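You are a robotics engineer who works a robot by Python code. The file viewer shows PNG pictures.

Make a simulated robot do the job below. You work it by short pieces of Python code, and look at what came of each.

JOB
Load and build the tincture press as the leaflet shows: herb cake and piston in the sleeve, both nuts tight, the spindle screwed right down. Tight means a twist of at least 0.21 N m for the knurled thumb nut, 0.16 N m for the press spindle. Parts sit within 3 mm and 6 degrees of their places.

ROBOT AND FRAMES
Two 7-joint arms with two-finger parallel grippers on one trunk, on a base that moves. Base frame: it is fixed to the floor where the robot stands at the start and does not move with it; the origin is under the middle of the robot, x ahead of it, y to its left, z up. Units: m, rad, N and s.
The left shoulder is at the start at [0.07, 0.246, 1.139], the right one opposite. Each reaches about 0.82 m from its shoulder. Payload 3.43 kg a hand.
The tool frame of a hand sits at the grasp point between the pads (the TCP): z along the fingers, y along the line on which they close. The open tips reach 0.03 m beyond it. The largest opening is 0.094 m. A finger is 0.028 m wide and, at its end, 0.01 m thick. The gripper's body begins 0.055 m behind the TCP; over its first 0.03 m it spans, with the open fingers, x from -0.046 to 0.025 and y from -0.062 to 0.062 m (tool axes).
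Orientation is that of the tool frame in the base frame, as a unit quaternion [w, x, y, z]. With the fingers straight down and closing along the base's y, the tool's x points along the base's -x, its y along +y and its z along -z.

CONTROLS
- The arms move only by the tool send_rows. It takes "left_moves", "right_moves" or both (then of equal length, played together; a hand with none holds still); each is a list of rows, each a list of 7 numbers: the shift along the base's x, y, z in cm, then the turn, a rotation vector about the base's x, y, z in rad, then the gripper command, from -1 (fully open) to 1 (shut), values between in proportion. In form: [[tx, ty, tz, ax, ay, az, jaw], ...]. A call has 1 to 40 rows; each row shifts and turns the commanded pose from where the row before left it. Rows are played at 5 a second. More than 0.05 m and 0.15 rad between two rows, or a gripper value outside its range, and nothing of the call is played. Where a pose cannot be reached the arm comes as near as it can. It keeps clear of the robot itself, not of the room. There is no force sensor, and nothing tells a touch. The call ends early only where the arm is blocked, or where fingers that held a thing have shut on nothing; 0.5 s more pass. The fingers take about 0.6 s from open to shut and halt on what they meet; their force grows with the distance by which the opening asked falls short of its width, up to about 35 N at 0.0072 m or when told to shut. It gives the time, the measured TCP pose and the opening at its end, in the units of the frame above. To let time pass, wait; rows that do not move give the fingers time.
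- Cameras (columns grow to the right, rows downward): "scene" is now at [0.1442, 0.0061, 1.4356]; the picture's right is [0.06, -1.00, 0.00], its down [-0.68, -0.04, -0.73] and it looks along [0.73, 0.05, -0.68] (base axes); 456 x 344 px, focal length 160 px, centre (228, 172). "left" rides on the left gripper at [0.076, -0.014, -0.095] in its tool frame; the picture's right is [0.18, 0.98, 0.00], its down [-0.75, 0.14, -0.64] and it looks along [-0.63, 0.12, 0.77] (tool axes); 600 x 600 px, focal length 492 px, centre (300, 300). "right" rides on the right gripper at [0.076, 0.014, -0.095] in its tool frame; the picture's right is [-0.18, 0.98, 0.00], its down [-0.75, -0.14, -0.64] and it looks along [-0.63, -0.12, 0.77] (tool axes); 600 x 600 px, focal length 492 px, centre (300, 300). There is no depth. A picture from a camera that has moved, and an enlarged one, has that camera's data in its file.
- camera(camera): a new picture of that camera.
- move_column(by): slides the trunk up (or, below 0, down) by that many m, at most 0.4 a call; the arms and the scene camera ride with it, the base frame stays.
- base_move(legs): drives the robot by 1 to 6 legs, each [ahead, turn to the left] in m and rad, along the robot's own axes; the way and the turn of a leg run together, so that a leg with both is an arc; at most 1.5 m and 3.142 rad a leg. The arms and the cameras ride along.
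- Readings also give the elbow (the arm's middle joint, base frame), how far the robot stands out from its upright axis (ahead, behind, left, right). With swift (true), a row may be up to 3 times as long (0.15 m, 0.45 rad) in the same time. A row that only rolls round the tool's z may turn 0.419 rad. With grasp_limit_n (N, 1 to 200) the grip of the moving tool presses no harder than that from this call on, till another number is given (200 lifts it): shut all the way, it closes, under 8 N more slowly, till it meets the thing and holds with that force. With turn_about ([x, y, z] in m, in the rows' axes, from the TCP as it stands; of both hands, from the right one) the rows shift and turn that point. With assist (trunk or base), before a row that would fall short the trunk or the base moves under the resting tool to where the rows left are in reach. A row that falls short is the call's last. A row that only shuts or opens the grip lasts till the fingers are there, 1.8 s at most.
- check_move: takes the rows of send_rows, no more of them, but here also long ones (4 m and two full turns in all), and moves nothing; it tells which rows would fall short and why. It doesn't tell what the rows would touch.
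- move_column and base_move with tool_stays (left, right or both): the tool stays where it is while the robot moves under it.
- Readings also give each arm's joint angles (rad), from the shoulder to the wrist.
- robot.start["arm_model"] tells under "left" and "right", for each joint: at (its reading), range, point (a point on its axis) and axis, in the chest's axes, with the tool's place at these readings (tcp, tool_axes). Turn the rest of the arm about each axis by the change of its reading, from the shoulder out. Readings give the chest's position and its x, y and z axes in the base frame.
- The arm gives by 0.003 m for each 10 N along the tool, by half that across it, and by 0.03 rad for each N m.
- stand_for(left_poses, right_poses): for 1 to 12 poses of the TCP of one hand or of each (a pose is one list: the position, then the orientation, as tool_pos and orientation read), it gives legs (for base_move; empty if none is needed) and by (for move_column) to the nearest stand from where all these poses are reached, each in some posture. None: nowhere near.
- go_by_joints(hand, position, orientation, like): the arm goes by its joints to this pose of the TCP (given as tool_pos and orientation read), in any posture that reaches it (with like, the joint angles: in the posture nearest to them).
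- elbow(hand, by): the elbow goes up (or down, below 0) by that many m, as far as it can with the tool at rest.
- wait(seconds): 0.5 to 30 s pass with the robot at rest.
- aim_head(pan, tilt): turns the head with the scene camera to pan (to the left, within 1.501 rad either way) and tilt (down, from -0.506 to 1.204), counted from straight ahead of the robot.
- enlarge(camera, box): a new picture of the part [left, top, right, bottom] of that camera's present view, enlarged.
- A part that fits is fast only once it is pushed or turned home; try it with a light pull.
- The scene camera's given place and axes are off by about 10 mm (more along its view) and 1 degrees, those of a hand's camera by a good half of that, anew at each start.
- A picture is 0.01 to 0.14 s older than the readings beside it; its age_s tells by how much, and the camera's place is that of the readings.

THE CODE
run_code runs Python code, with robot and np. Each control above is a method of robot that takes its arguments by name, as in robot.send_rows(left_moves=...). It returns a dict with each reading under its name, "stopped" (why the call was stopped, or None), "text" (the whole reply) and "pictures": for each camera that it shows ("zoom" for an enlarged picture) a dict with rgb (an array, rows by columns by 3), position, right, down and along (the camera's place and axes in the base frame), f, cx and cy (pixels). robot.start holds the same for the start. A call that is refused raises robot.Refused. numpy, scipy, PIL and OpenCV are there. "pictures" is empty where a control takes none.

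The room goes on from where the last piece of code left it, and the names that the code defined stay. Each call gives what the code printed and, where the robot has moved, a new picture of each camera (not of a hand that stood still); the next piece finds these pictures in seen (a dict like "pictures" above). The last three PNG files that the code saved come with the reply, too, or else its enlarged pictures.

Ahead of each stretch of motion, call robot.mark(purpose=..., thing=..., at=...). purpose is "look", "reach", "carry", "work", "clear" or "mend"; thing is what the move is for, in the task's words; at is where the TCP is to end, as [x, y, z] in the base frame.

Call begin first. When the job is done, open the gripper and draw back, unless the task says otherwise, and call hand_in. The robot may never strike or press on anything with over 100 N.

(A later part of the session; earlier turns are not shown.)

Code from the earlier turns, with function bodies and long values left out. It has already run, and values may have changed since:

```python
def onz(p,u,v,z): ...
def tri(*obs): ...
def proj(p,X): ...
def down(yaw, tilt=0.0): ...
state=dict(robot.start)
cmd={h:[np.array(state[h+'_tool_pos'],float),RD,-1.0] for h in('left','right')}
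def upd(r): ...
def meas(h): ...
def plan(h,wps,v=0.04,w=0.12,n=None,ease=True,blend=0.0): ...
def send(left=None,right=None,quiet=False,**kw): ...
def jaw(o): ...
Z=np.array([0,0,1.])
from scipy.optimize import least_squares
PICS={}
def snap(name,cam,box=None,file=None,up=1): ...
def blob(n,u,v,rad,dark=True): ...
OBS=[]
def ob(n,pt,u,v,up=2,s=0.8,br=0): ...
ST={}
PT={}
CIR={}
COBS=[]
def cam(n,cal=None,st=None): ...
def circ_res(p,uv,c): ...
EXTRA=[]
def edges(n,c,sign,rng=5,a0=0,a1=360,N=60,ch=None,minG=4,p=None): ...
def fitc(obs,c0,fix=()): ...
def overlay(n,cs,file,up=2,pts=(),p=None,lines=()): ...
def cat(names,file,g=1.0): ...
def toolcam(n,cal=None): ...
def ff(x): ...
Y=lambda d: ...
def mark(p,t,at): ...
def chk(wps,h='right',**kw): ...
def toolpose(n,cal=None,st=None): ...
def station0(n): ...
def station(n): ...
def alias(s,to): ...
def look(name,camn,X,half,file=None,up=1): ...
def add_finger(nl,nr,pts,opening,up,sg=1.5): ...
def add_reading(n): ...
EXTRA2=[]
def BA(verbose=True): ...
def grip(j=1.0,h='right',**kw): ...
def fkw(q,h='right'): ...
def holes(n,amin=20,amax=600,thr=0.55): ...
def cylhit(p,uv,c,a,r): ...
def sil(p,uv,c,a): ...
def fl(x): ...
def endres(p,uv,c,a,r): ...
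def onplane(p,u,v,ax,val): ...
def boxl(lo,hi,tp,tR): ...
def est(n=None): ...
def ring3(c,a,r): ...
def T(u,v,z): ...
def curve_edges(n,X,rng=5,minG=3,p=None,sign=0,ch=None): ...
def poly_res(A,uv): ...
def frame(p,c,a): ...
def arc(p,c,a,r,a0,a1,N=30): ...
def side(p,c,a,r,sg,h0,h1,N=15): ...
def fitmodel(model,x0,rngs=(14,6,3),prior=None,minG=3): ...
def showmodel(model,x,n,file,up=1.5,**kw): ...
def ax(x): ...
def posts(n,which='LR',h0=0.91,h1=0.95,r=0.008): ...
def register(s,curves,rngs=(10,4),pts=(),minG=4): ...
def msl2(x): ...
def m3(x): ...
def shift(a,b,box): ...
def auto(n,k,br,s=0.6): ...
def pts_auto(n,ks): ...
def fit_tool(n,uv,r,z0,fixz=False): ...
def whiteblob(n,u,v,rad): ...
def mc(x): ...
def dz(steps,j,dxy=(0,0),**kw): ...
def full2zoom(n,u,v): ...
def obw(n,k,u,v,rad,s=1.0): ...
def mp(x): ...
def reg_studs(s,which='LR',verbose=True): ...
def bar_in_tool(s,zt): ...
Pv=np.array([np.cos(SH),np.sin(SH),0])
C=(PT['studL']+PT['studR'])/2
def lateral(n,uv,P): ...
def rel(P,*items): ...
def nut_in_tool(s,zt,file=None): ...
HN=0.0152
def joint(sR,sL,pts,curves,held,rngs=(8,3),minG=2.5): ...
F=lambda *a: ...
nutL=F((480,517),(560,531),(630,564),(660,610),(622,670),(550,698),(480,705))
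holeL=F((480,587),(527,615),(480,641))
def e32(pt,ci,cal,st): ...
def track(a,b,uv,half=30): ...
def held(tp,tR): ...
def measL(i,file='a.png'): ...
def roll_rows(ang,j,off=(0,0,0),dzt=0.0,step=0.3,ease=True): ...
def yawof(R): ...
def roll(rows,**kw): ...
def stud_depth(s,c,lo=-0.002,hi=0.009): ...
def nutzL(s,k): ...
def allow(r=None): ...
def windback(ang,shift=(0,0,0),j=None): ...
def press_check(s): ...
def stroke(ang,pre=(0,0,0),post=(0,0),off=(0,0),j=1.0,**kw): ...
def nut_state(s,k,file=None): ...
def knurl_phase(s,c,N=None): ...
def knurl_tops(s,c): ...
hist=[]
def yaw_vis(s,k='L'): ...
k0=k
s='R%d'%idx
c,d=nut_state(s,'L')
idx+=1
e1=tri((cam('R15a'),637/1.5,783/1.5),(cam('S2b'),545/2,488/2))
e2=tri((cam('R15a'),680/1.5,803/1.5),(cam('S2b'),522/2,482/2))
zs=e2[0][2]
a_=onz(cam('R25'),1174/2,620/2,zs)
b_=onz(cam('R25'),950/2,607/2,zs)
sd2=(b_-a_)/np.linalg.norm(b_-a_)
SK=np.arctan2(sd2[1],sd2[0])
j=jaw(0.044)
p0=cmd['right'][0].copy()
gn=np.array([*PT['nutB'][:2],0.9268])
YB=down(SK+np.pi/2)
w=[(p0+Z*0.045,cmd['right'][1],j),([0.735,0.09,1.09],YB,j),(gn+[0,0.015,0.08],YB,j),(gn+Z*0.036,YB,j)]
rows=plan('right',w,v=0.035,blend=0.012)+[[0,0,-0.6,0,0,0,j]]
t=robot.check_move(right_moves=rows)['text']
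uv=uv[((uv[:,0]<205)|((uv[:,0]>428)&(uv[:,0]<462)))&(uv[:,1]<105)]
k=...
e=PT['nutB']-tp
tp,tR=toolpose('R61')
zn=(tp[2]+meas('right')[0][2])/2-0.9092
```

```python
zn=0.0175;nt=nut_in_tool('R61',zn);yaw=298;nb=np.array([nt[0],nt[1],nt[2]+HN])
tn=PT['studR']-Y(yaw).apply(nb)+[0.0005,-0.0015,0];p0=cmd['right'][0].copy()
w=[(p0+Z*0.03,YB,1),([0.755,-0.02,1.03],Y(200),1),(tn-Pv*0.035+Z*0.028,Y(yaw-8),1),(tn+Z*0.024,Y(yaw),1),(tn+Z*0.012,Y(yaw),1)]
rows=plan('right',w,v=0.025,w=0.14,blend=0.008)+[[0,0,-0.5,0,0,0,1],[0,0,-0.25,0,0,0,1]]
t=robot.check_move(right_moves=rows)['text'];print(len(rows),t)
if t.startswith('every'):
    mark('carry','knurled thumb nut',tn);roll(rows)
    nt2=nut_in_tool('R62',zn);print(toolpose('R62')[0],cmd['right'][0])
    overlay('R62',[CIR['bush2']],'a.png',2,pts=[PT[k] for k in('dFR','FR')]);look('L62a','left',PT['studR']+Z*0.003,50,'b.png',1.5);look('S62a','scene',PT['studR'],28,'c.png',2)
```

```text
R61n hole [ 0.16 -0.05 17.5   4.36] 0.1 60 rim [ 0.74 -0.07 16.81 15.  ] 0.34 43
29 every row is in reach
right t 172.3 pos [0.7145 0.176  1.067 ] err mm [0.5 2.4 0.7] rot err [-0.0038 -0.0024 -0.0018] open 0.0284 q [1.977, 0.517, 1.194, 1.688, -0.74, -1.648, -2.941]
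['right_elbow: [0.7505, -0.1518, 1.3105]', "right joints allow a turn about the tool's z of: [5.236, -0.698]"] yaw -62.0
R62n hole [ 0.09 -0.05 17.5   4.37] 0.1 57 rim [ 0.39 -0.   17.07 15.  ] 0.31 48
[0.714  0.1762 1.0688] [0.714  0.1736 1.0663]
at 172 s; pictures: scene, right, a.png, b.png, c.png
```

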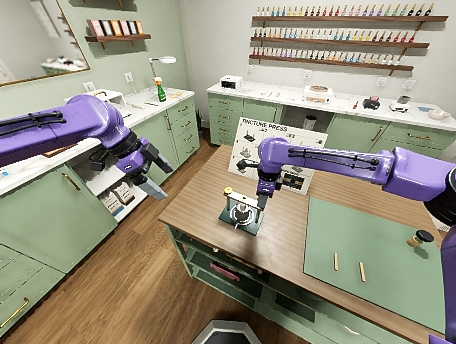

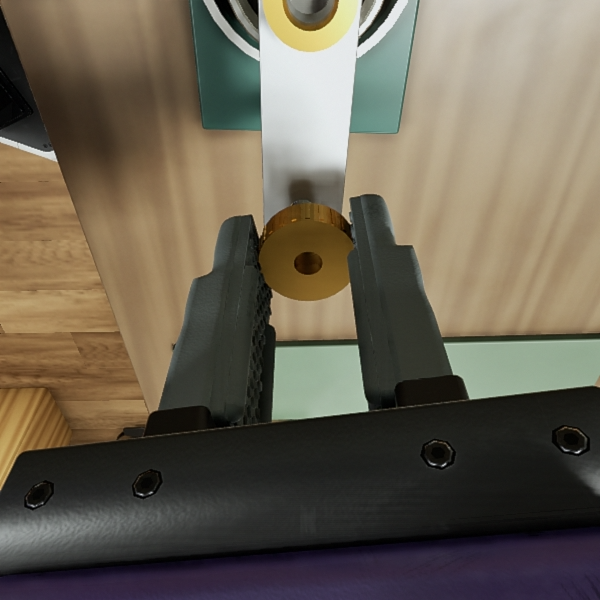

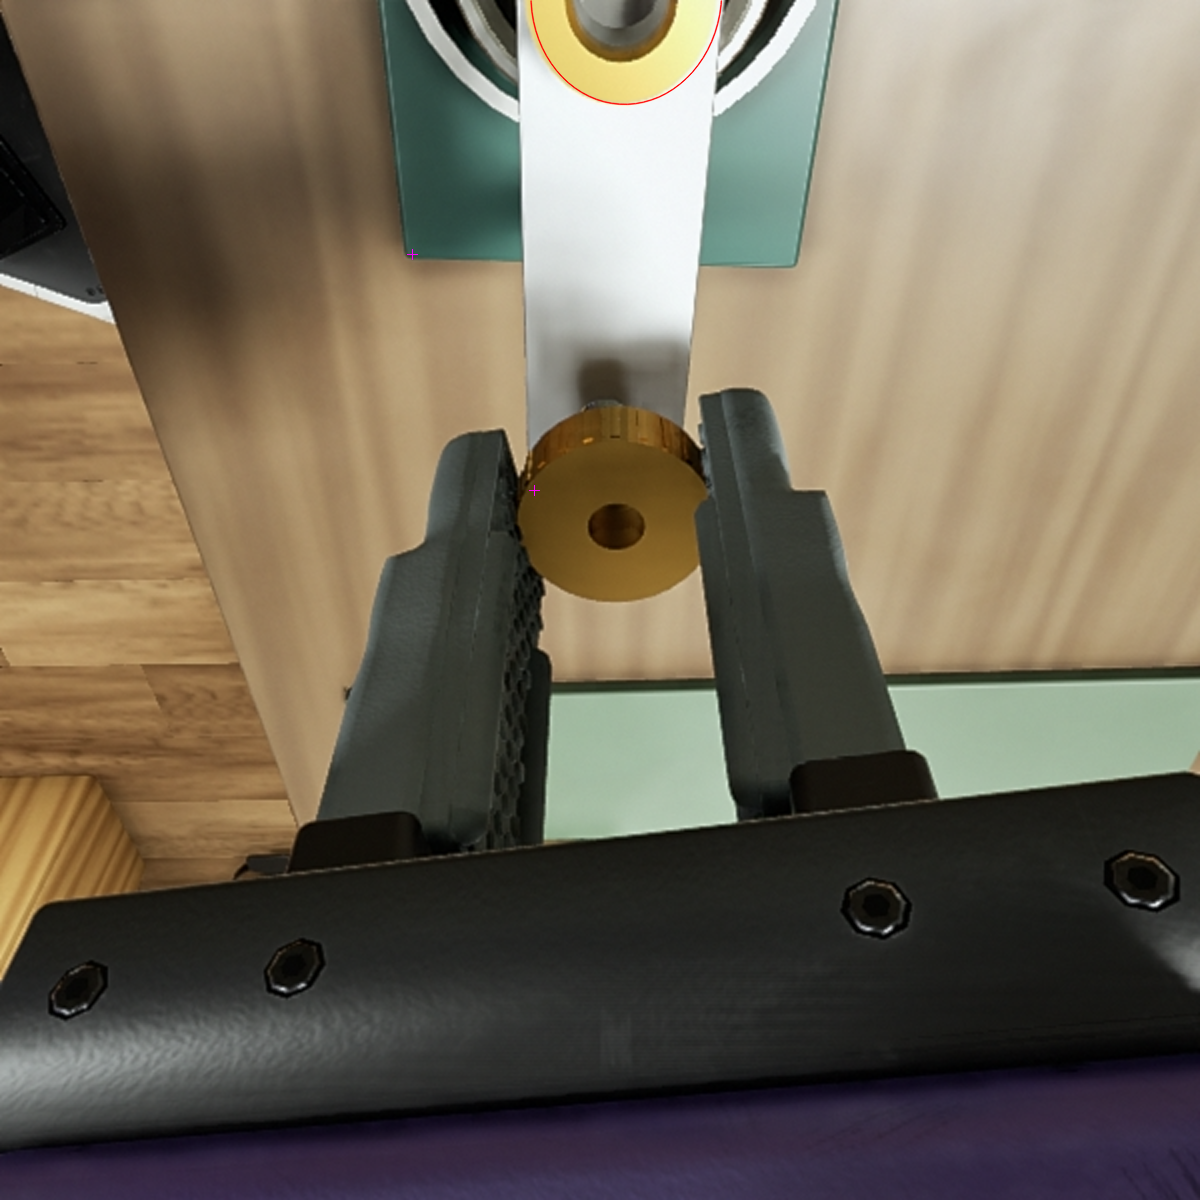

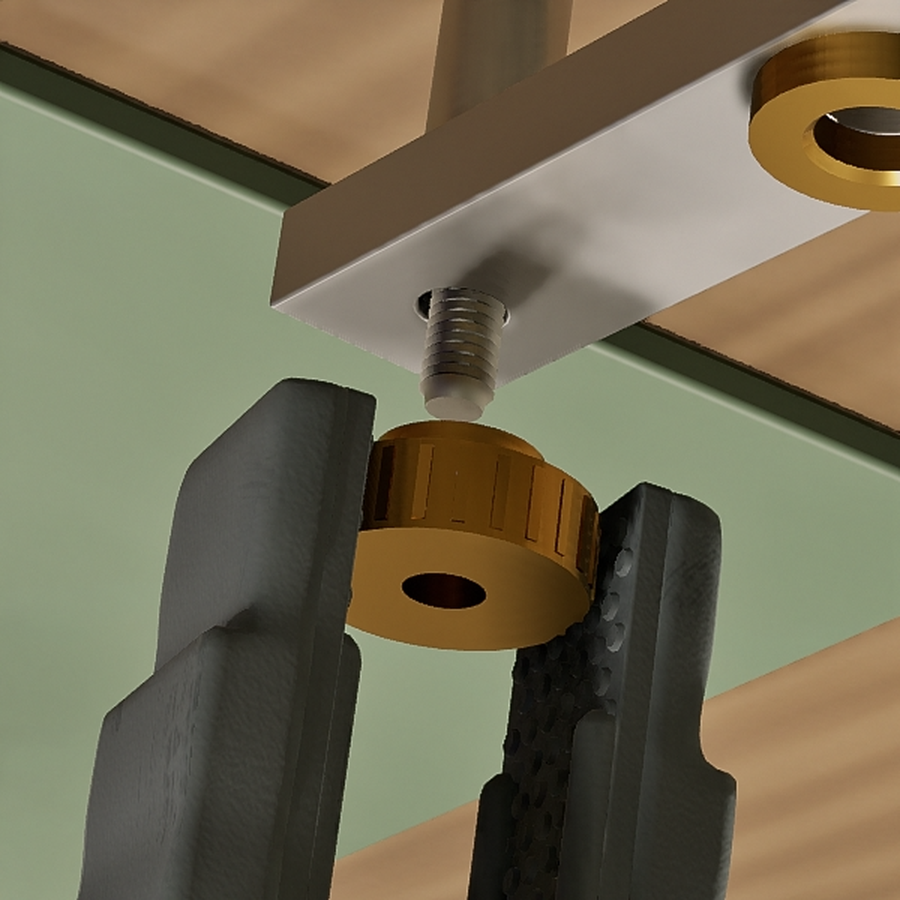

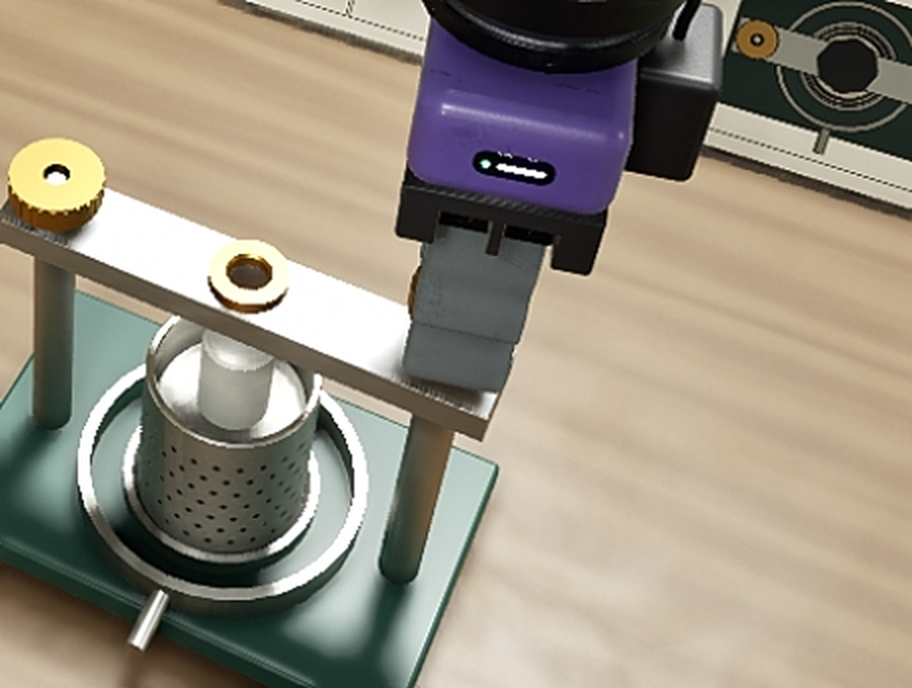

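```python
look('R62b','right',CIR['bush2'][:3],65);cb=CIR['bush2'].copy()
for rg in(20,5):
    uv=curve_edges('R62b',arc(cam('R62b'),cb[:3],Z,cb[3],60,300,60),rg);cb,e=fitc([('R62b',uv)],cb,fix=(2,3))
print(cb,e,len(uv));COBS.append(('R62b','bush2',uv[np.abs(circ_res(cam('R62b'),uv,cb))<3],1.5));add_reading('R62')
uv=edges('R62',CIR['ringO'],-1,5,minG=25,N=120);COBS.append(('R62','ringO',uv[np.abs(uv[:,0]-309)>55],0.6))
ob('L62a','studR',454,409,up=1.5);ob('L62a','dFR',272,305,up=1.5)
hl=np.array(blob('L62a',444/1.5,591/1.5,40));print(hl*1.5)
def e62(pt,ci,cal,st,nt=nt2.copy(),hl=hl):
    tp,tR=toolpose('R62',cal,st);return (proj(cam('L62a',cal,st),tp+tR@nt)-hl)/1.2
EXTRA2.append(e62)
nt32=np.array([-1.47,-0.03,17.78])/1000
def e32b(pt,ci,cal,st):
    tp,tR=toolpose('R32',cal,st);c=tp+tR@nt32;p=cam('L32a',cal,st);pr=cam('R32a',cal,st)
    s1=[sil(p,uv,pt['studL'],Z) for uv in F((412.5,295),(508.5,299))];s2=[sil(pr,uv,pt['studL'],Z) for uv in F((335.5,220),(593,205))]
    return np.r_[circ_res(p,nutL,np.r_[c,0.015])/2,circ_res(p,holeL,np.r_[c,0.0043])/2,(s1[0]-s1[1])/0.0002,(s2[0]-s2[1])/0.0003]
EXTRA2[EXTRA2.index(e32)]=e32b
BA(['studR','bush2'])
tp,tR=toolpose('R62');err=tp+tR@(nt2+[0,0,HN])-PT['studR'];print('tcp',tp,'- cmd',(tp-cmd['right'][0])*1000,'nut - stud',err*1000,'axis',tR[:,2])
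```

```text
[0.6953 0.2377 1.0222 0.0125] 0.57 45
[444.0968 590.9716]
cost 170.9 n 2957
S [-9.6  7.9  3.2  3.  13.6 -2.3] +- [0.8 0.8 0.7 1.2 1.2 0.7]
L [ 3.  -4.7  9.3 -0.1 -4.4 -6.2] +- [0.2 0.2 0.4 0.6 0.6 0.8]
R [ -2.5  -3.3 -14.1 -11.1  -0.5   2.5] +- [0.2 0.2 0.3 0.7 0.8 0.7]
studR [0.7133 0.1752 1.0292] [0.2 0.1 0.2]
bush2 [0.6957 0.2381 1.0224 0.0125] [0.2 0.2 0.3 0.1]
  bigc L20a sl3 1.82
  bigc R19a sl3 2.28
tcp [0.7145 0.1761 1.0674] - cmd [0.4753 2.5602 1.1899] nut - stud [1.1269 0.8779 5.5189] axis [ 0.001  -0.0028 -1.    ]
at 172 s; pictures: 393_zoom.png
```

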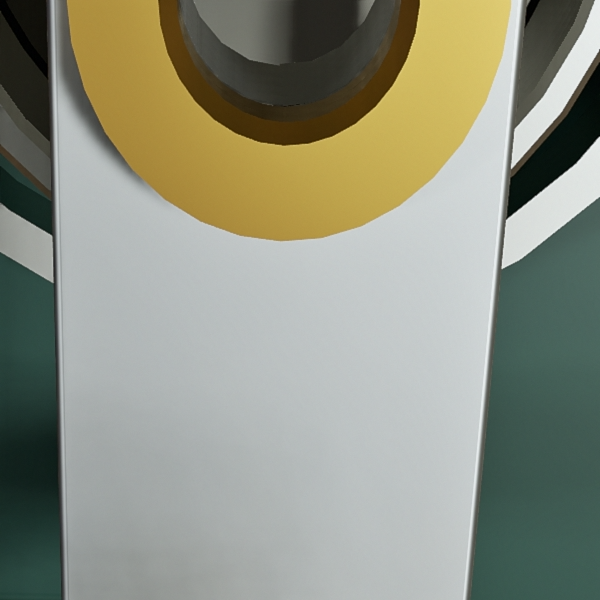

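```python
def measR(i,file='a.png'):
    sR,sL='R%d'%i,'L%d'%i
    look(sR+'b','right',CIR['bush2'][:3],65);look(sL+'a','left',PT['studR']+Z*0.003,50);ntt=nut_in_tool(sR,zn)
    cb=CIR['bush2'].copy()
    for rg in(22,5):
        uv=curve_edges(sR+'b',arc(cam(sR+'b'),cb[:3],Z,cb[3],60,300,60),rg);cb,e=fitc([(sR+'b',uv)],cb,fix=(2,3))
    pb=proj(cam(sR+'b'),cb[:3]);pc=track('L62a',sL+'a',proj(cam('L62a'),PT['dFR'])+[7,-62],16)
    ref=onz(cam('L62a'),*(proj(cam('L62a'),PT['dFR'])+[7,-62]),1.005)
    tp,tR=toolpose(sR);h=np.array(blob(sL+'a',*proj(cam(sL+'a'),tp+tR@ntt),42));rd=meas('right')[0]
    def f(x):
        st={sR:x[:6],sL:x[6:]};tp,tR=toolpose(sR,st=st);pl=cam(sL+'a',st=st)
        return np.r_[(proj(cam(sR+'b',st=st),CIR['bush2'][:3])-pb)/1.5,proj(pl,ref)-pc,(proj(pl,tp+tR@ntt)-h)/1.2,x/0.0007,(tp-rd)/0.001]
    r=least_squares(f,np.zeros(12),x_scale=1e-3);ST[sR]=r.x[:6];ST[sL]=r.x[6:]
    tp,tR=toolpose(sR);err=tp+tR@(ntt+[0,0,HN])-PT['studR'];print('cost',round(r.cost,1),'tcp',tp,'- cmd',(tp-cmd['right'][0])*1000,'nut - stud',err*1000)
    overlay(sL+'a',[np.r_[tp+tR@ntt,0.015]],file,1.5);return err,r.cost
dz([-2,-1.5],1,(-0.0011,-0.0009))
err,cst=measR(63)
if np.linalg.norm(err[:2])<0.0007 and cst<12:
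    tot=-(err[2]*1000+7.2+2.0)
    dz(list(np.array([1.3,1.2,1.2,1.5,2,2,1.3,1])/11.5*tot),1,-err[:2]*0.6)
    err,cst=measR(64)
```

```text
right t 173.1 pos [0.7142 0.1736 1.0631] err mm [1.3 0.9 0.3] rot err [-0.0038 -0.0024 -0.0018] open 0.0284 q [1.974, 0.52, 1.19, 1.7, -0.752, -1.635, -2.937]
R63n hole [-0.03 -0.04 17.5   4.37] 0.1 60 rim [ 0.38  0.02 16.94 15.  ] 0.29 49
cost 8.2 tcp [0.713  0.1747 1.064 ] - cmd [0.0529 2.0273 1.2293] nut - stud [-0.3349 -0.734   2.0606]
at 173 s; pictures: scene, right, a.png
```

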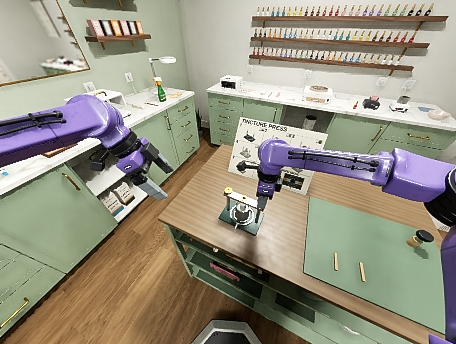

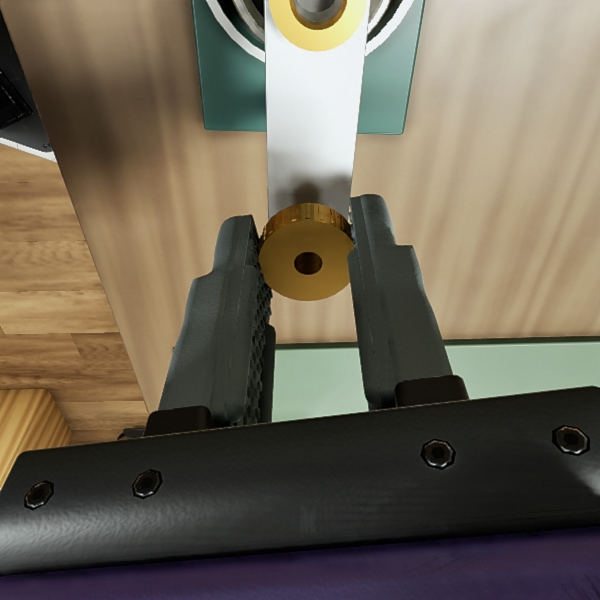

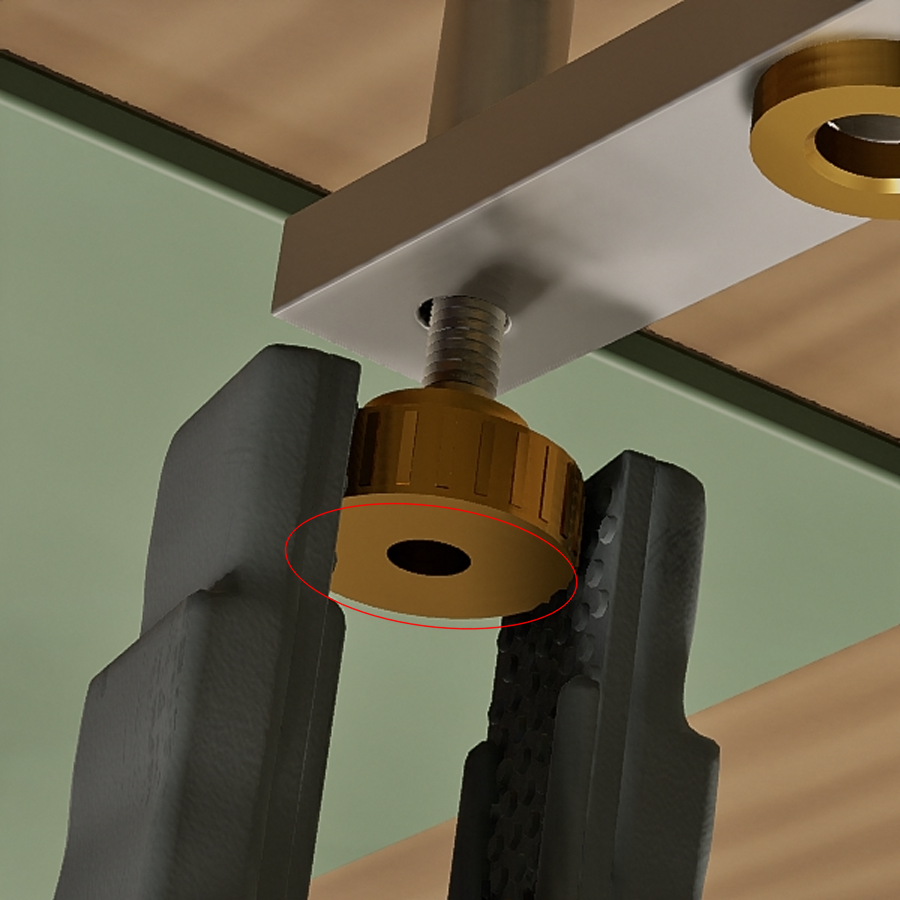

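```python
def measR(i,file='a.png',hole=None):
    sR,sL='R%d'%i,'L%d'%i
    if sL+'a' not in PICS: look(sR+'b','right',CIR['bush2'][:3],65);look(sL+'a','left',PT['studR']+Z*0.003,50)
    ntt=nut_in_tool(sR,zn);cb=CIR['bush2'].copy()
    for rg in(22,5):
        uv=curve_edges(sR+'b',arc(cam(sR+'b'),cb[:3],Z,cb[3],60,300,60),rg);cb,e=fitc([(sR+'b',uv)],cb,fix=(2,3))
    pb=proj(cam(sR+'b'),cb[:3]);pc=track('L62a',sL+'a',proj(cam('L62a'),PT['dFR'])+[7,-62],16)
    ref=onz(cam('L62a'),*(proj(cam('L62a'),PT['dFR'])+[7,-62]),1.005)
    tp,tR=toolpose(sR);ch=np.r_[tp+tR@ntt,0.00435]
    for rg in(12,4):ch,e=fitc([(sL+'a',edges(sL+'a',ch,1,rg,minG=4))],ch,fix=(2,3))
    h=proj(cam(sL+'a'),ch[:3]);print('hole px',h*1.5,e);rd=meas('right')[0]
    def f(x):
        st={sR:x[:6],sL:x[6:]};tp,tR=toolpose(sR,st=st);pl=cam(sL+'a',st=st)
        return np.r_[(proj(cam(sR+'b',st=st),CIR['bush2'][:3])-pb)/1.5,proj(pl,ref)-pc,(proj(pl,tp+tR@ntt)-h)/1.2,x/0.0007,(tp-rd)/0.001]
    r=least_squares(f,np.zeros(12),x_scale=1e-3);ST[sR]=r.x[:6];ST[sL]=r.x[6:]
    tp,tR=toolpose(sR);err=tp+tR@(ntt+[0,0,HN])-PT['studR'];print('cost',round(r.cost,1),'tcp',tp,'- cmd',(tp-cmd['right'][0])*1000,'nut - stud',err*1000)
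    overlay(sL+'a',[np.r_[tp+tR@ntt,0.015]],file,1.5);return err,r.cost
err,cst=measR(63)
```

```text
R63n hole [-0.03 -0.04 17.5   4.37] 0.1 60 rim [ 0.37  0.03 16.94 15.  ] 0.25 47
hole px [428.8072 558.0395] 0.25
cost 3.9 tcp [0.713  0.1745 1.063 ] - cmd [0.0505 1.8446 0.2531] nut - stud [-0.3352 -0.9134  1.0844]
at 173 s; pictures: a.png
```

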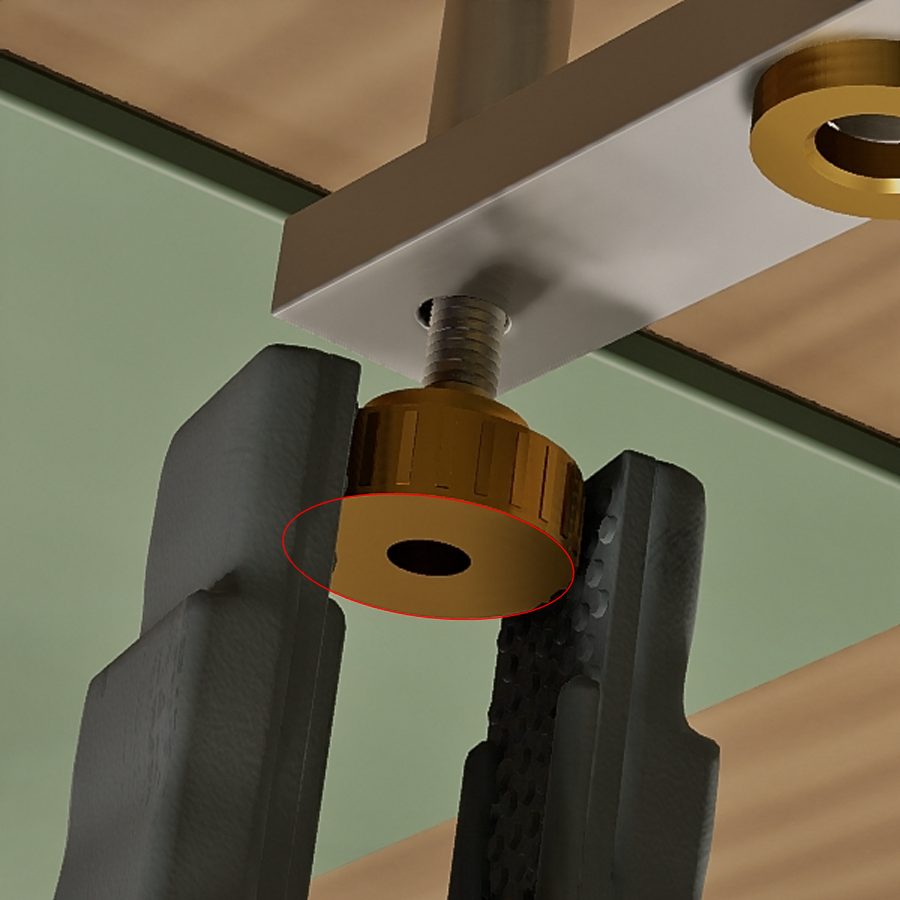

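```python
dz([-0.2,-0.7,-1,-1.2,-1.4,-1.5],1,(0.00025,0.00065))
err,cst=measR(64)
if err[2]<-0.0035:
    tot=(PT['studR'][2]-0.0072+zn+HN-0.002-cmd['right'][0][2])*1000;print(tot)
    dz([tot*0.4,tot*0.35,tot*0.25],1)
    err,cst=measR(65)
```

```text
right t 174.6 pos [0.7126 0.1744 1.0562] err mm [-0.6  1.1 -0.6] rot err [-0.001  -0.0017 -0.0018] open 0.0284 q [1.963, 0.515, 1.185, 1.698, -0.764, -1.623, -2.941]
R64n hole [-0.03 -0.05 17.5   4.36] 0.1 60 rim [ 0.38  0.03 16.93 15.  ] 0.31 47
hole px [441.2832 507.0882] 0.23
cost 2.6 tcp [0.7129 0.1752 1.057 ] - cmd [-0.2698  1.9016  0.2806] nut - stud [-0.369  -0.1082 -4.8897]
-4.030116545141071
right t 175.5 pos [0.7129 0.1732 1.054 ] err mm [-0.3 -0.1  1.3] rot err [-0.0021 -0.0034 -0.0018] open 0.0284 q [1.96, 0.515, 1.182, 1.698, -0.771, -1.618, -2.943]
R65n hole [-0.03 -0.05 17.5   4.34] 0.11 60 rim [-0.03 -0.06 17.51 15.  ] 0.24 47
hole px [445.8957 484.6619] 0.3
cost 3.5 tcp [0.7133 0.1751 1.0544] - cmd [0.0766 1.7464 1.6804] nut - stud [ 0.0227 -0.2732 -7.5197]
at 175 s; pictures: scene, right, a.png
```

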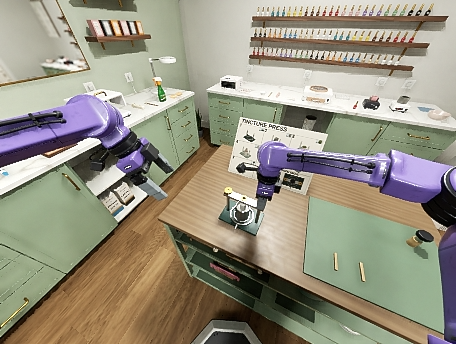

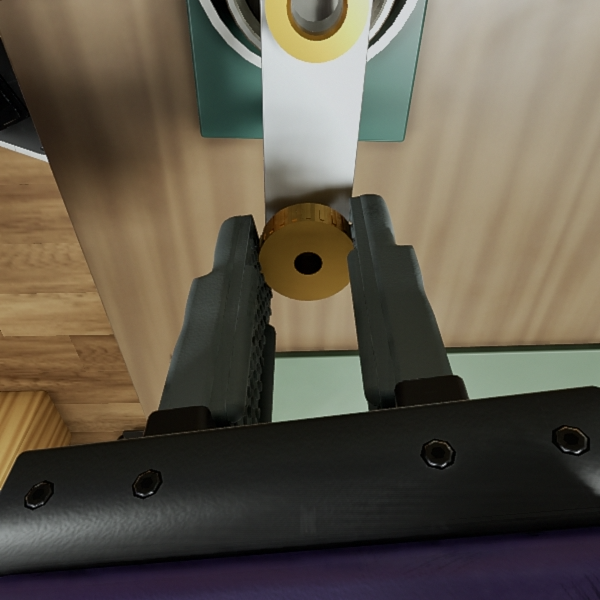

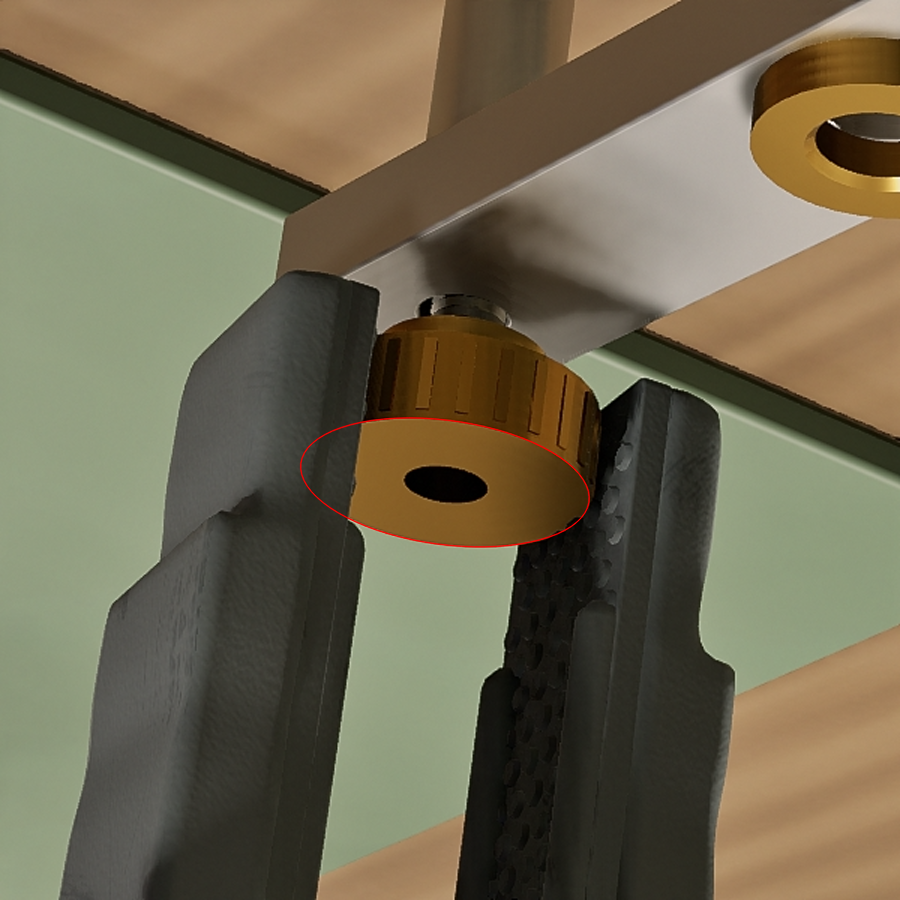

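```python
print(allow())
def maxroll(cands,j=1):
    for a in cands:
        t=robot.check_move(right_moves=roll_rows(a,j,step=0.36))['text']
        if t.startswith('every'):return a
        print(a,t)
a=maxroll([6.6,6.4,6.2,6.0,5.6,5.2])-0.15
mark('work','knurled thumb nut',PT['studR']+Z*0.0203)
c,d0=nut_state('R65','R')
roll(roll_rows(a,1,(0,0),dzt=-0.0011,step=0.33));turned=a
c,d=nut_state('R66','R','b.png');look('L66a','left',PT['studR']+Z*0.003,50,'a.png',1.5);print(a,d0,d)
```

```text
[5.236, -0.698]
R65n hole [-0.03 -0.05 17.5   4.34] 0.1 60 rim [-0.02 -0.06 17.5  15.  ] 0.25 47
  depth 7.88 9.5 nut in tool [ 0.3 -0.  17.1] twist -0.0048
right t 180.2 pos [0.7128 0.1751 1.0527] err mm [-0.4  1.8  1.1] rot err [-0.0023 -0.0032 -0.0065] open 0.0284 q [2.592, -0.246, 0.26, 1.702, 0.346, -0.991, 2.508]
['right_elbow: [0.5622, -0.0534, 1.4424]', "right joints allow a turn about the tool's z of: [0.175, -6.283]"] yaw -71.6
R66n hole [-0.12 -0.05 17.5   4.35] 0.1 60 rim [-0.07 -0.05 17.44 15.  ] 0.28 49
  depth 6.58 10.7 nut in tool [-0.1 -0.  17.5] twist -0.0083
6.449999999999999 7.88 6.58
at 180 s; pictures: scene, right, b.png, a.png
```

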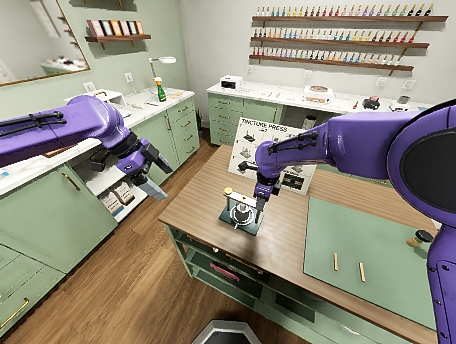

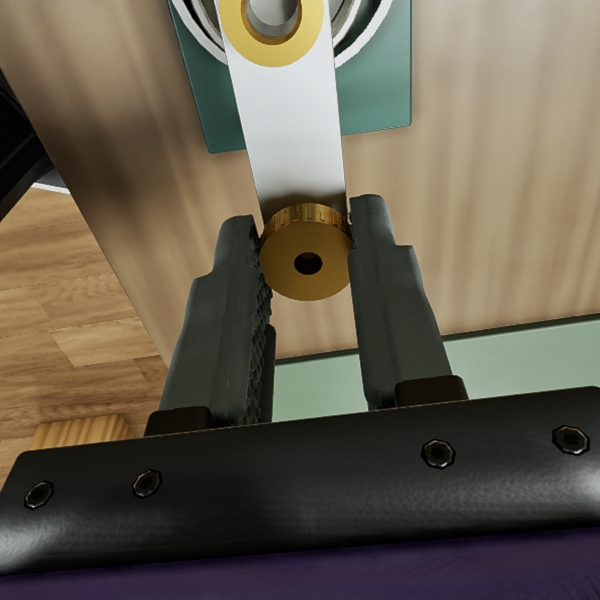

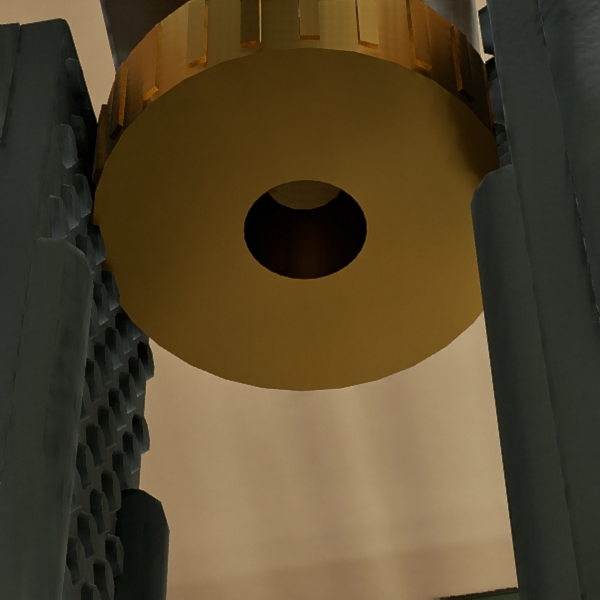

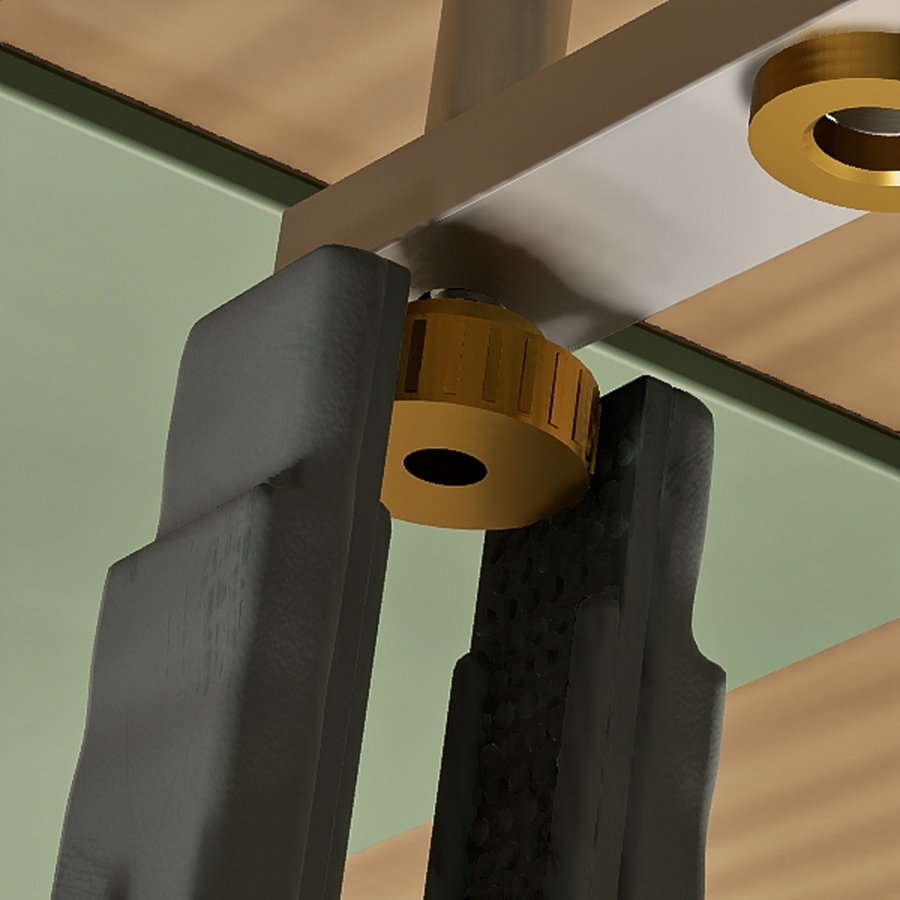

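```python
idx=67
for i,(wb,a) in enumerate(((6.6,6.55),(6.55,6.55))):
    windback(wb,(0,0,0.0011 if i==0 else 0))
    c,d=nut_state('R%d'%idx,'R');idx+=1
    e=cmd['right'][1].apply([0,c[1],0])
    if np.abs(c[:2]).max()>0.003 or state['stopped']:break
    stroke(a,pre=(e[0],e[1],0),post=(-e[0],-e[1]),off=(c[0],0),grasp_limit_n=30);turned+=a
    c,d=nut_state('R%d'%idx,'R','b.png');idx+=1;print('turned',turned,'depth',d,cmd['right'][0])
    if state['stopped'] or abs(d-(7.88-turned*0.199))>0.4:break
look('L%da'%idx,'left',PT['studR']+Z*0.003,50,'a.png',1.5);idx+=1
```

```text
right t 184.7 pos [0.7131 0.1748 1.0526] err mm [-0.1  1.5 -0.1] rot err [-0.0036 -0.0027 -0.0032] open 0.0417 q [1.7, 0.565, 1.484, 1.698, -0.869, -1.871, -2.936]
['right_elbow: [0.7653, -0.1549, 1.2502]', "right joints allow a turn about the tool's z of: [6.283, -0.524]"] yaw -53.4
R67n hole [-1.65  0.23 17.5   4.39] 0.1 58 rim [-0.74  0.33 16.32 15.  ] 0.39 44
  depth 6.6 10.7 nut in tool [-1.2  0.3 16.9] twist -0.0033
right t 190.2 pos [0.712  0.1762 1.0515] err mm [-1.5  2.7  0.1] rot err [-0.0017  0.0011 -0.0048] open 0.0292 q [2.583, -0.23, 0.269, 1.696, 0.325, -0.988, 2.466]
['right_elbow: [0.5683, -0.0512, 1.4421]', "right joints allow a turn about the tool's z of: [0.175, -6.283]"] yaw -68.7
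R68n hole [-1.96 -0.22 17.5   4.4 ] 0.1 60 rim [-0.72 -0.02 15.84 15.  ] 0.19 46
  depth 5.24 9.8 nut in tool [-1.1 -0.1 16.3] twist -0.0057
turned 13.0 depth 5.24 [0.7135 0.1735 1.0514]
right t 195.2 pos [0.712  0.1766 1.0516] err mm [-1.5  3.1  0.2] rot err [-0.0045  0.     -0.0032] open 0.0412 q [1.705, 0.562, 1.475, 1.693, -0.867, -1.868, -2.941]
['right_elbow: [0.7642, -0.155, 1.2495]', "right joints allow a turn about the tool's z of: [6.283, -0.524]"] yaw -53.4
R69n hole [-2.07 -0.47 17.5   4.39] 0.1 60 rim [ 0.52 -0.02 14.43 15.  ] 0.44 37
  depth 5.32 13.5 nut in tool [-1.6 -0.4 16.8] twist -0.0026
right t 200.7 pos [0.7121 0.1744 1.0485] err mm [-1.7  0.7 -1.6] rot err [-0.0017  0.0011 -0.0065] open 0.0284 q [2.571, -0.216, 0.279, 1.693, 0.295, -0.986, 2.487]
['right_elbow: [0.5729, -0.0565, 1.4394]', "right joints allow a turn about the tool's z of: [0.175, -6.283]"] yaw -68.7
R70n hole [-1.71 -0.25 17.5   4.41] 0.1 60 rim [-0.47 -0.05 15.82 15.  ] 0.24 46
  depth 3.98 15.9 nut in tool [ 0.2  0.  15. ] twist -0.0075
turned 19.55 depth 3.98 [0.7138 0.1737 1.0501]
at 201 s; pictures: scene, right, b.png, a.png
```

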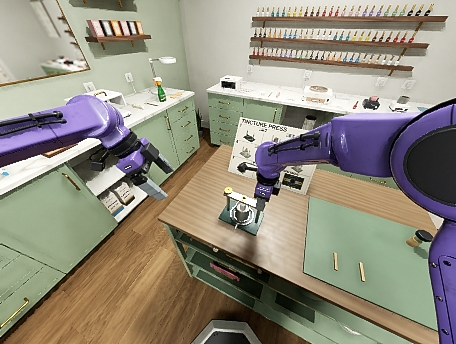

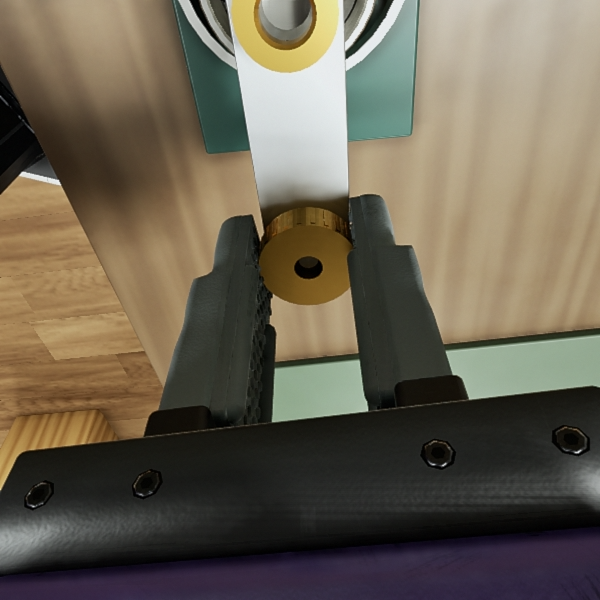

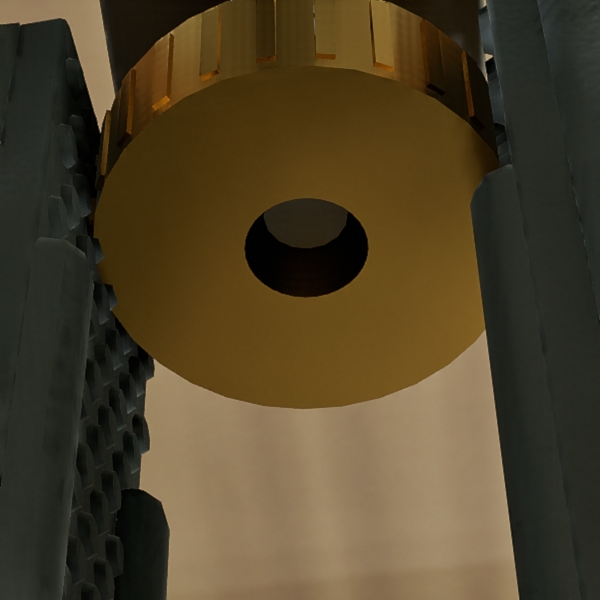

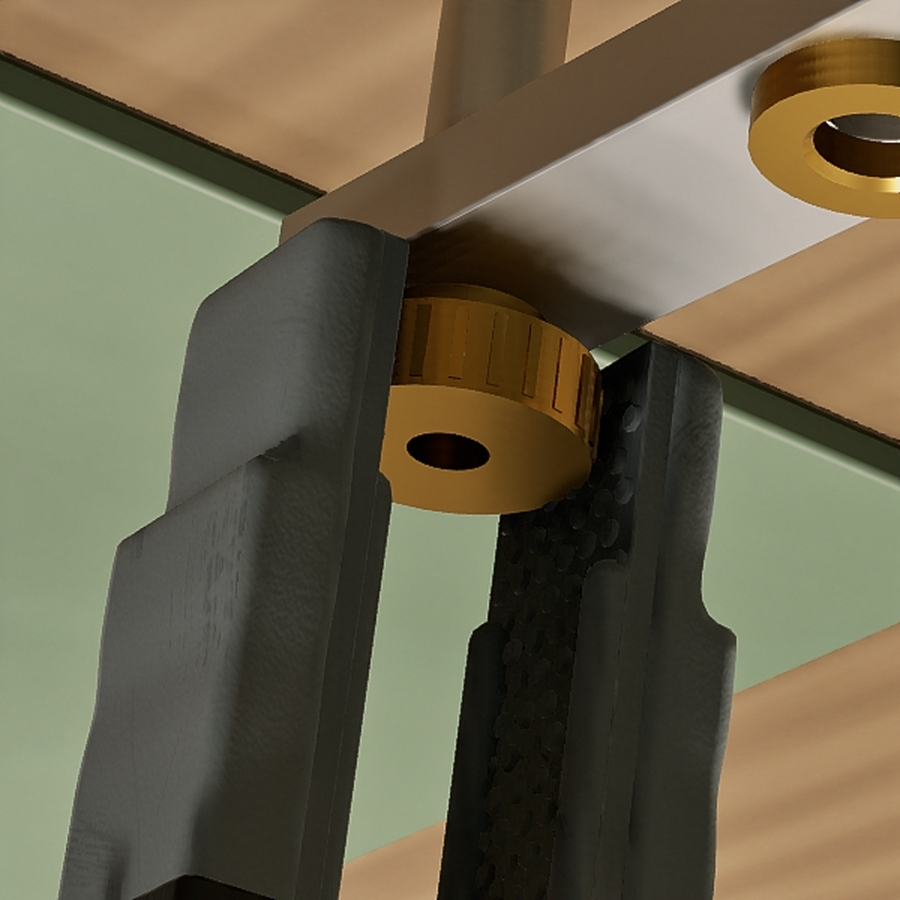

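```python
def twist(s):
    w=lambda a:(a+np.pi)%(2*np.pi)-np.pi;y=yawof(cmd['right'][1])
    return (w(yawof(toolpose(s)[1])-y)+w(yawof(meas('right')[1])-y))/2
windback(6.55,(0,-0.0004,0.0012))
grip(1.0,grasp_limit_n=34)
s='R%d'%idx;idx+=1;c,d=nut_state(s,'R');k0=knurl_tops(s,c);offn=(c[0],0);print(k0);hist=[s];tot=0;slip=0;kp=k0
for a in[5.2,0.2]+[0.1]*8:
    roll(roll_rows(a,1,offn,dzt=-0.0002*a,step=0.33 if a>1 else 0.05,ease=a>1));tot+=a
    s='R%d'%idx;idx+=1;c,d=nut_state(s,'R');k=knurl_tops(s,c);slip+=-((k[0]-kp[0]+12)%15-12);kp=k;tw=twist(s);hist.append(s)
    print('  >> total',round(tot,2),'phase',k,'slip',round(slip,1),'twist',round(tw,4))
    if tw>0.013 or slip>7 or state['stopped']:break
cat([hist[0]+'n',hist[-1]+'n'],'b.png');look('L%da'%idx,'left',PT['studR']+Z*0.003,50,'a.png',1.5);press_check('L%d'%idx);idx+=1
```

```text
right t 205.2 pos [0.7128 0.1757 1.0502] err mm [-1.   2.4 -1.1] rot err [-0.0018 -0.0036 -0.0032] open 0.0413 q [1.702, 0.567, 1.48, 1.7, -0.874, -1.868, -2.937]
['right_elbow: [0.7661, -0.156, 1.2488]', "right joints allow a turn about the tool's z of: [6.283, -0.524]"] yaw -53.4
right t 205.8 pos [0.7129 0.1756 1.0501] err mm [-0.9  2.3 -1.2] rot err [-0.0045 -0.0045 -0.0059] open 0.029 q [1.702, 0.567, 1.48, 1.698, -0.874, -1.868, -2.937]
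R72n hole [-0.47 -0.05 17.5   4.34] 0.09 60 rim [-0.46 -0.05 17.52 15.  ] 0.25 43
  depth 4.0 15.1 nut in tool [-0.4 -0.  17.4] twist -0.0049
(np.float64(0.69), np.float64(0.46))
right t 209.8 pos [0.7135 0.1758 1.0496] err mm [-0.2  2.9 -0.7] rot err [ 0.0061 -0.0015 -0.0069] open 0.029 q [2.464, 0.066, 0.499, 1.702, -0.176, -1.044, 1.491]
['right_elbow: [0.6418, -0.0966, 1.4269]', "right joints allow a turn about the tool's z of: [1.571, -5.76]"] yaw 8.7
R73n hole [-0.52 -0.05 17.5   4.35] 0.1 48 rim [-0.3 -0.  17.2 15. ] 0.22 47
  depth 2.92 144.0 nut in tool [-0.6 -0.1 17.6] twist -0.008
  >> total 5.2 phase (np.float64(-0.16), np.float64(0.45)) slip 0.8 twist -0.0074
right t 211.0 pos [0.7135 0.1758 1.0495] err mm [-0.2  2.8 -0.7] rot err [ 0.0039 -0.0021 -0.0091] open 0.029 q [2.489, 0.019, 0.459, 1.705, -0.105, -1.019, 1.634]
['right_elbow: [0.6276, -0.0879, 1.4329]', "right joints allow a turn about the tool's z of: [1.396, -5.934]"] yaw -2.8
R74n hole [-0.52 -0.04 17.5   4.34] 0.1 46 rim [-0.38 -0.02 17.3  15.  ] 0.3 41
  depth 2.86 197.1 nut in tool [-0.8 -0.1 17.8] twist -0.0107
  >> total 5.4 phase (np.float64(0.39), np.float64(0.48)) slip 0.3 twist -0.0099
right t 211.9 pos [0.7135 0.1758 1.0495] err mm [-0.2  2.8 -0.7] rot err [ 0.0037 -0.0043 -0.0052] open 0.029 q [2.499, -0.002, 0.442, 1.705, -0.072, -1.011, 1.702]
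['right_elbow: [0.6229, -0.0844, 1.431]', "right joints allow a turn about the tool's z of: [1.396, -6.109]"] yaw -8.5
R75n hole [-0.52 -0.04 17.5   4.34] 0.09 46 rim [-0.41 -0.   17.33 15.  ] 0.26 44
  depth 2.82 191.0 nut in tool [-0.9 -0.1 18. ] twist -0.005
  >> total 5.5 phase (np.float64(0.39), np.float64(0.48)) slip 0.3 twist -0.0051
right t 212.7 pos [0.7135 0.1758 1.0495] err mm [-0.2  2.7 -0.7] rot err [ 0.0037 -0.0025 -0.0077] open 0.029 q [2.503, -0.014, 0.431, 1.705, -0.051, -1.004, 1.784]
['right_elbow: [0.6221, -0.0836, 1.4371]', "right joints allow a turn about the tool's z of: [1.222, -6.109]"] yaw -14.3
R76n hole [-0.51 -0.04 17.5   4.34] 0.1 46 rim [-0.32 -0.   17.22 15.  ] 0.21 47
  depth 2.8 199.2 nut in tool [-0.6 -0.  17.6] twist -0.0051
  >> total 5.6 phase (np.float64(0.54), np.float64(0.45)) slip 0.1 twist -0.0064
right t 213.6 pos [0.7135 0.1758 1.0495] err mm [-0.2  2.7 -0.7] rot err [ 0.0032 -0.0046  0.0012] open 0.029 q [2.512, -0.037, 0.414, 1.702, -0.016, -0.998, 1.85]
['right_elbow: [0.6152, -0.0811, 1.435]', "right joints allow a turn about the tool's z of: [1.222, -6.283]"] yaw -20.0
R77n hole [-0.51 -0.04 17.5   4.35] 0.09 46 rim [-0.33 -0.01 17.23 15.  ] 0.23 47
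  depth 2.78 194.2 nut in tool [-0.4 -0.  17.4] twist 0.0015
  >> total 5.7 phase (np.float64(0.6), np.float64(0.42)) slip 0.1 twist 0.0013
right t 214.4 pos [0.7136 0.1757 1.0495] err mm [-0.1  2.6 -0.7] rot err [ 0.0015 -0.0024  0.0031] open 0.0289 q [2.52, -0.058, 0.396, 1.702, 0.023, -0.993, 1.92]
['right_elbow: [0.6127, -0.0777, 1.4362]', "right joints allow a turn about the tool's z of: [1.047, -6.283]"] yaw -25.7
R78n hole [-0.43 -0.05 17.5   4.35] 0.1 46 rim [-0.23 -0.02 17.21 15.  ] 0.27 40
  depth 2.78 168.4 nut in tool [-0.6 -0.1 17.7] twist 0.0017
  >> total 5.8 phase (np.float64(-0.08), np.float64(0.42)) slip 0.8 twist 0.0024
right t 215.2 pos [0.713  0.1755 1.0492] err mm [-0.7  2.3 -0.9] rot err [ 0.0047 -0.0055  0.0022] open 0.0288 q [2.531, -0.08, 0.377, 1.705, 0.058, -0.984, 1.991]
['right_elbow: [0.605, -0.0748, 1.4383]', "right joints allow a turn about the tool's z of: [0.873, -6.283]"] yaw -31.5
R79n hole [ 0.32 -0.03 17.5   4.36] 0.08 46 rim [ 0.59  0.   17.11 15.  ] 0.28 45
  depth 2.8 111.1 nut in tool [ 0.2 -0.  17.7] twist 0.0012
  >> total 5.9 phase (np.float64(-5.44), np.float64(0.48)) slip 6.1 twist 0.0017
right t 216.0 pos [0.7129 0.1756 1.049 ] err mm [-0.8  2.4 -1.1] rot err [ 0.0025 -0.0051 -0.0003] open 0.0282 q [2.539, -0.103, 0.36, 1.703, 0.098, -0.983, 2.063]
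['right_elbow: [0.5996, -0.0704, 1.4391]', "right joints allow a turn about the tool's z of: [0.873, -6.283]"] yaw -37.2
R80n hole [ 0.05 -0.06 17.5   4.36] 0.08 51 rim [ 0.39 -0.01 17.04 15.  ] 0.29 41
  depth 2.8 65.3 nut in tool [ 0.6  0.  16.8] twist 0.0008
  >> total 6.0 phase (np.float64(3.77), np.float64(0.51)) slip 11.9 twist 0.0003
leaflet [-0.29  0.42] plate [-0.62  0.82] bench edge [-0.13  0.95]
at 216 s; pictures: scene, right, b.png, a.png
```

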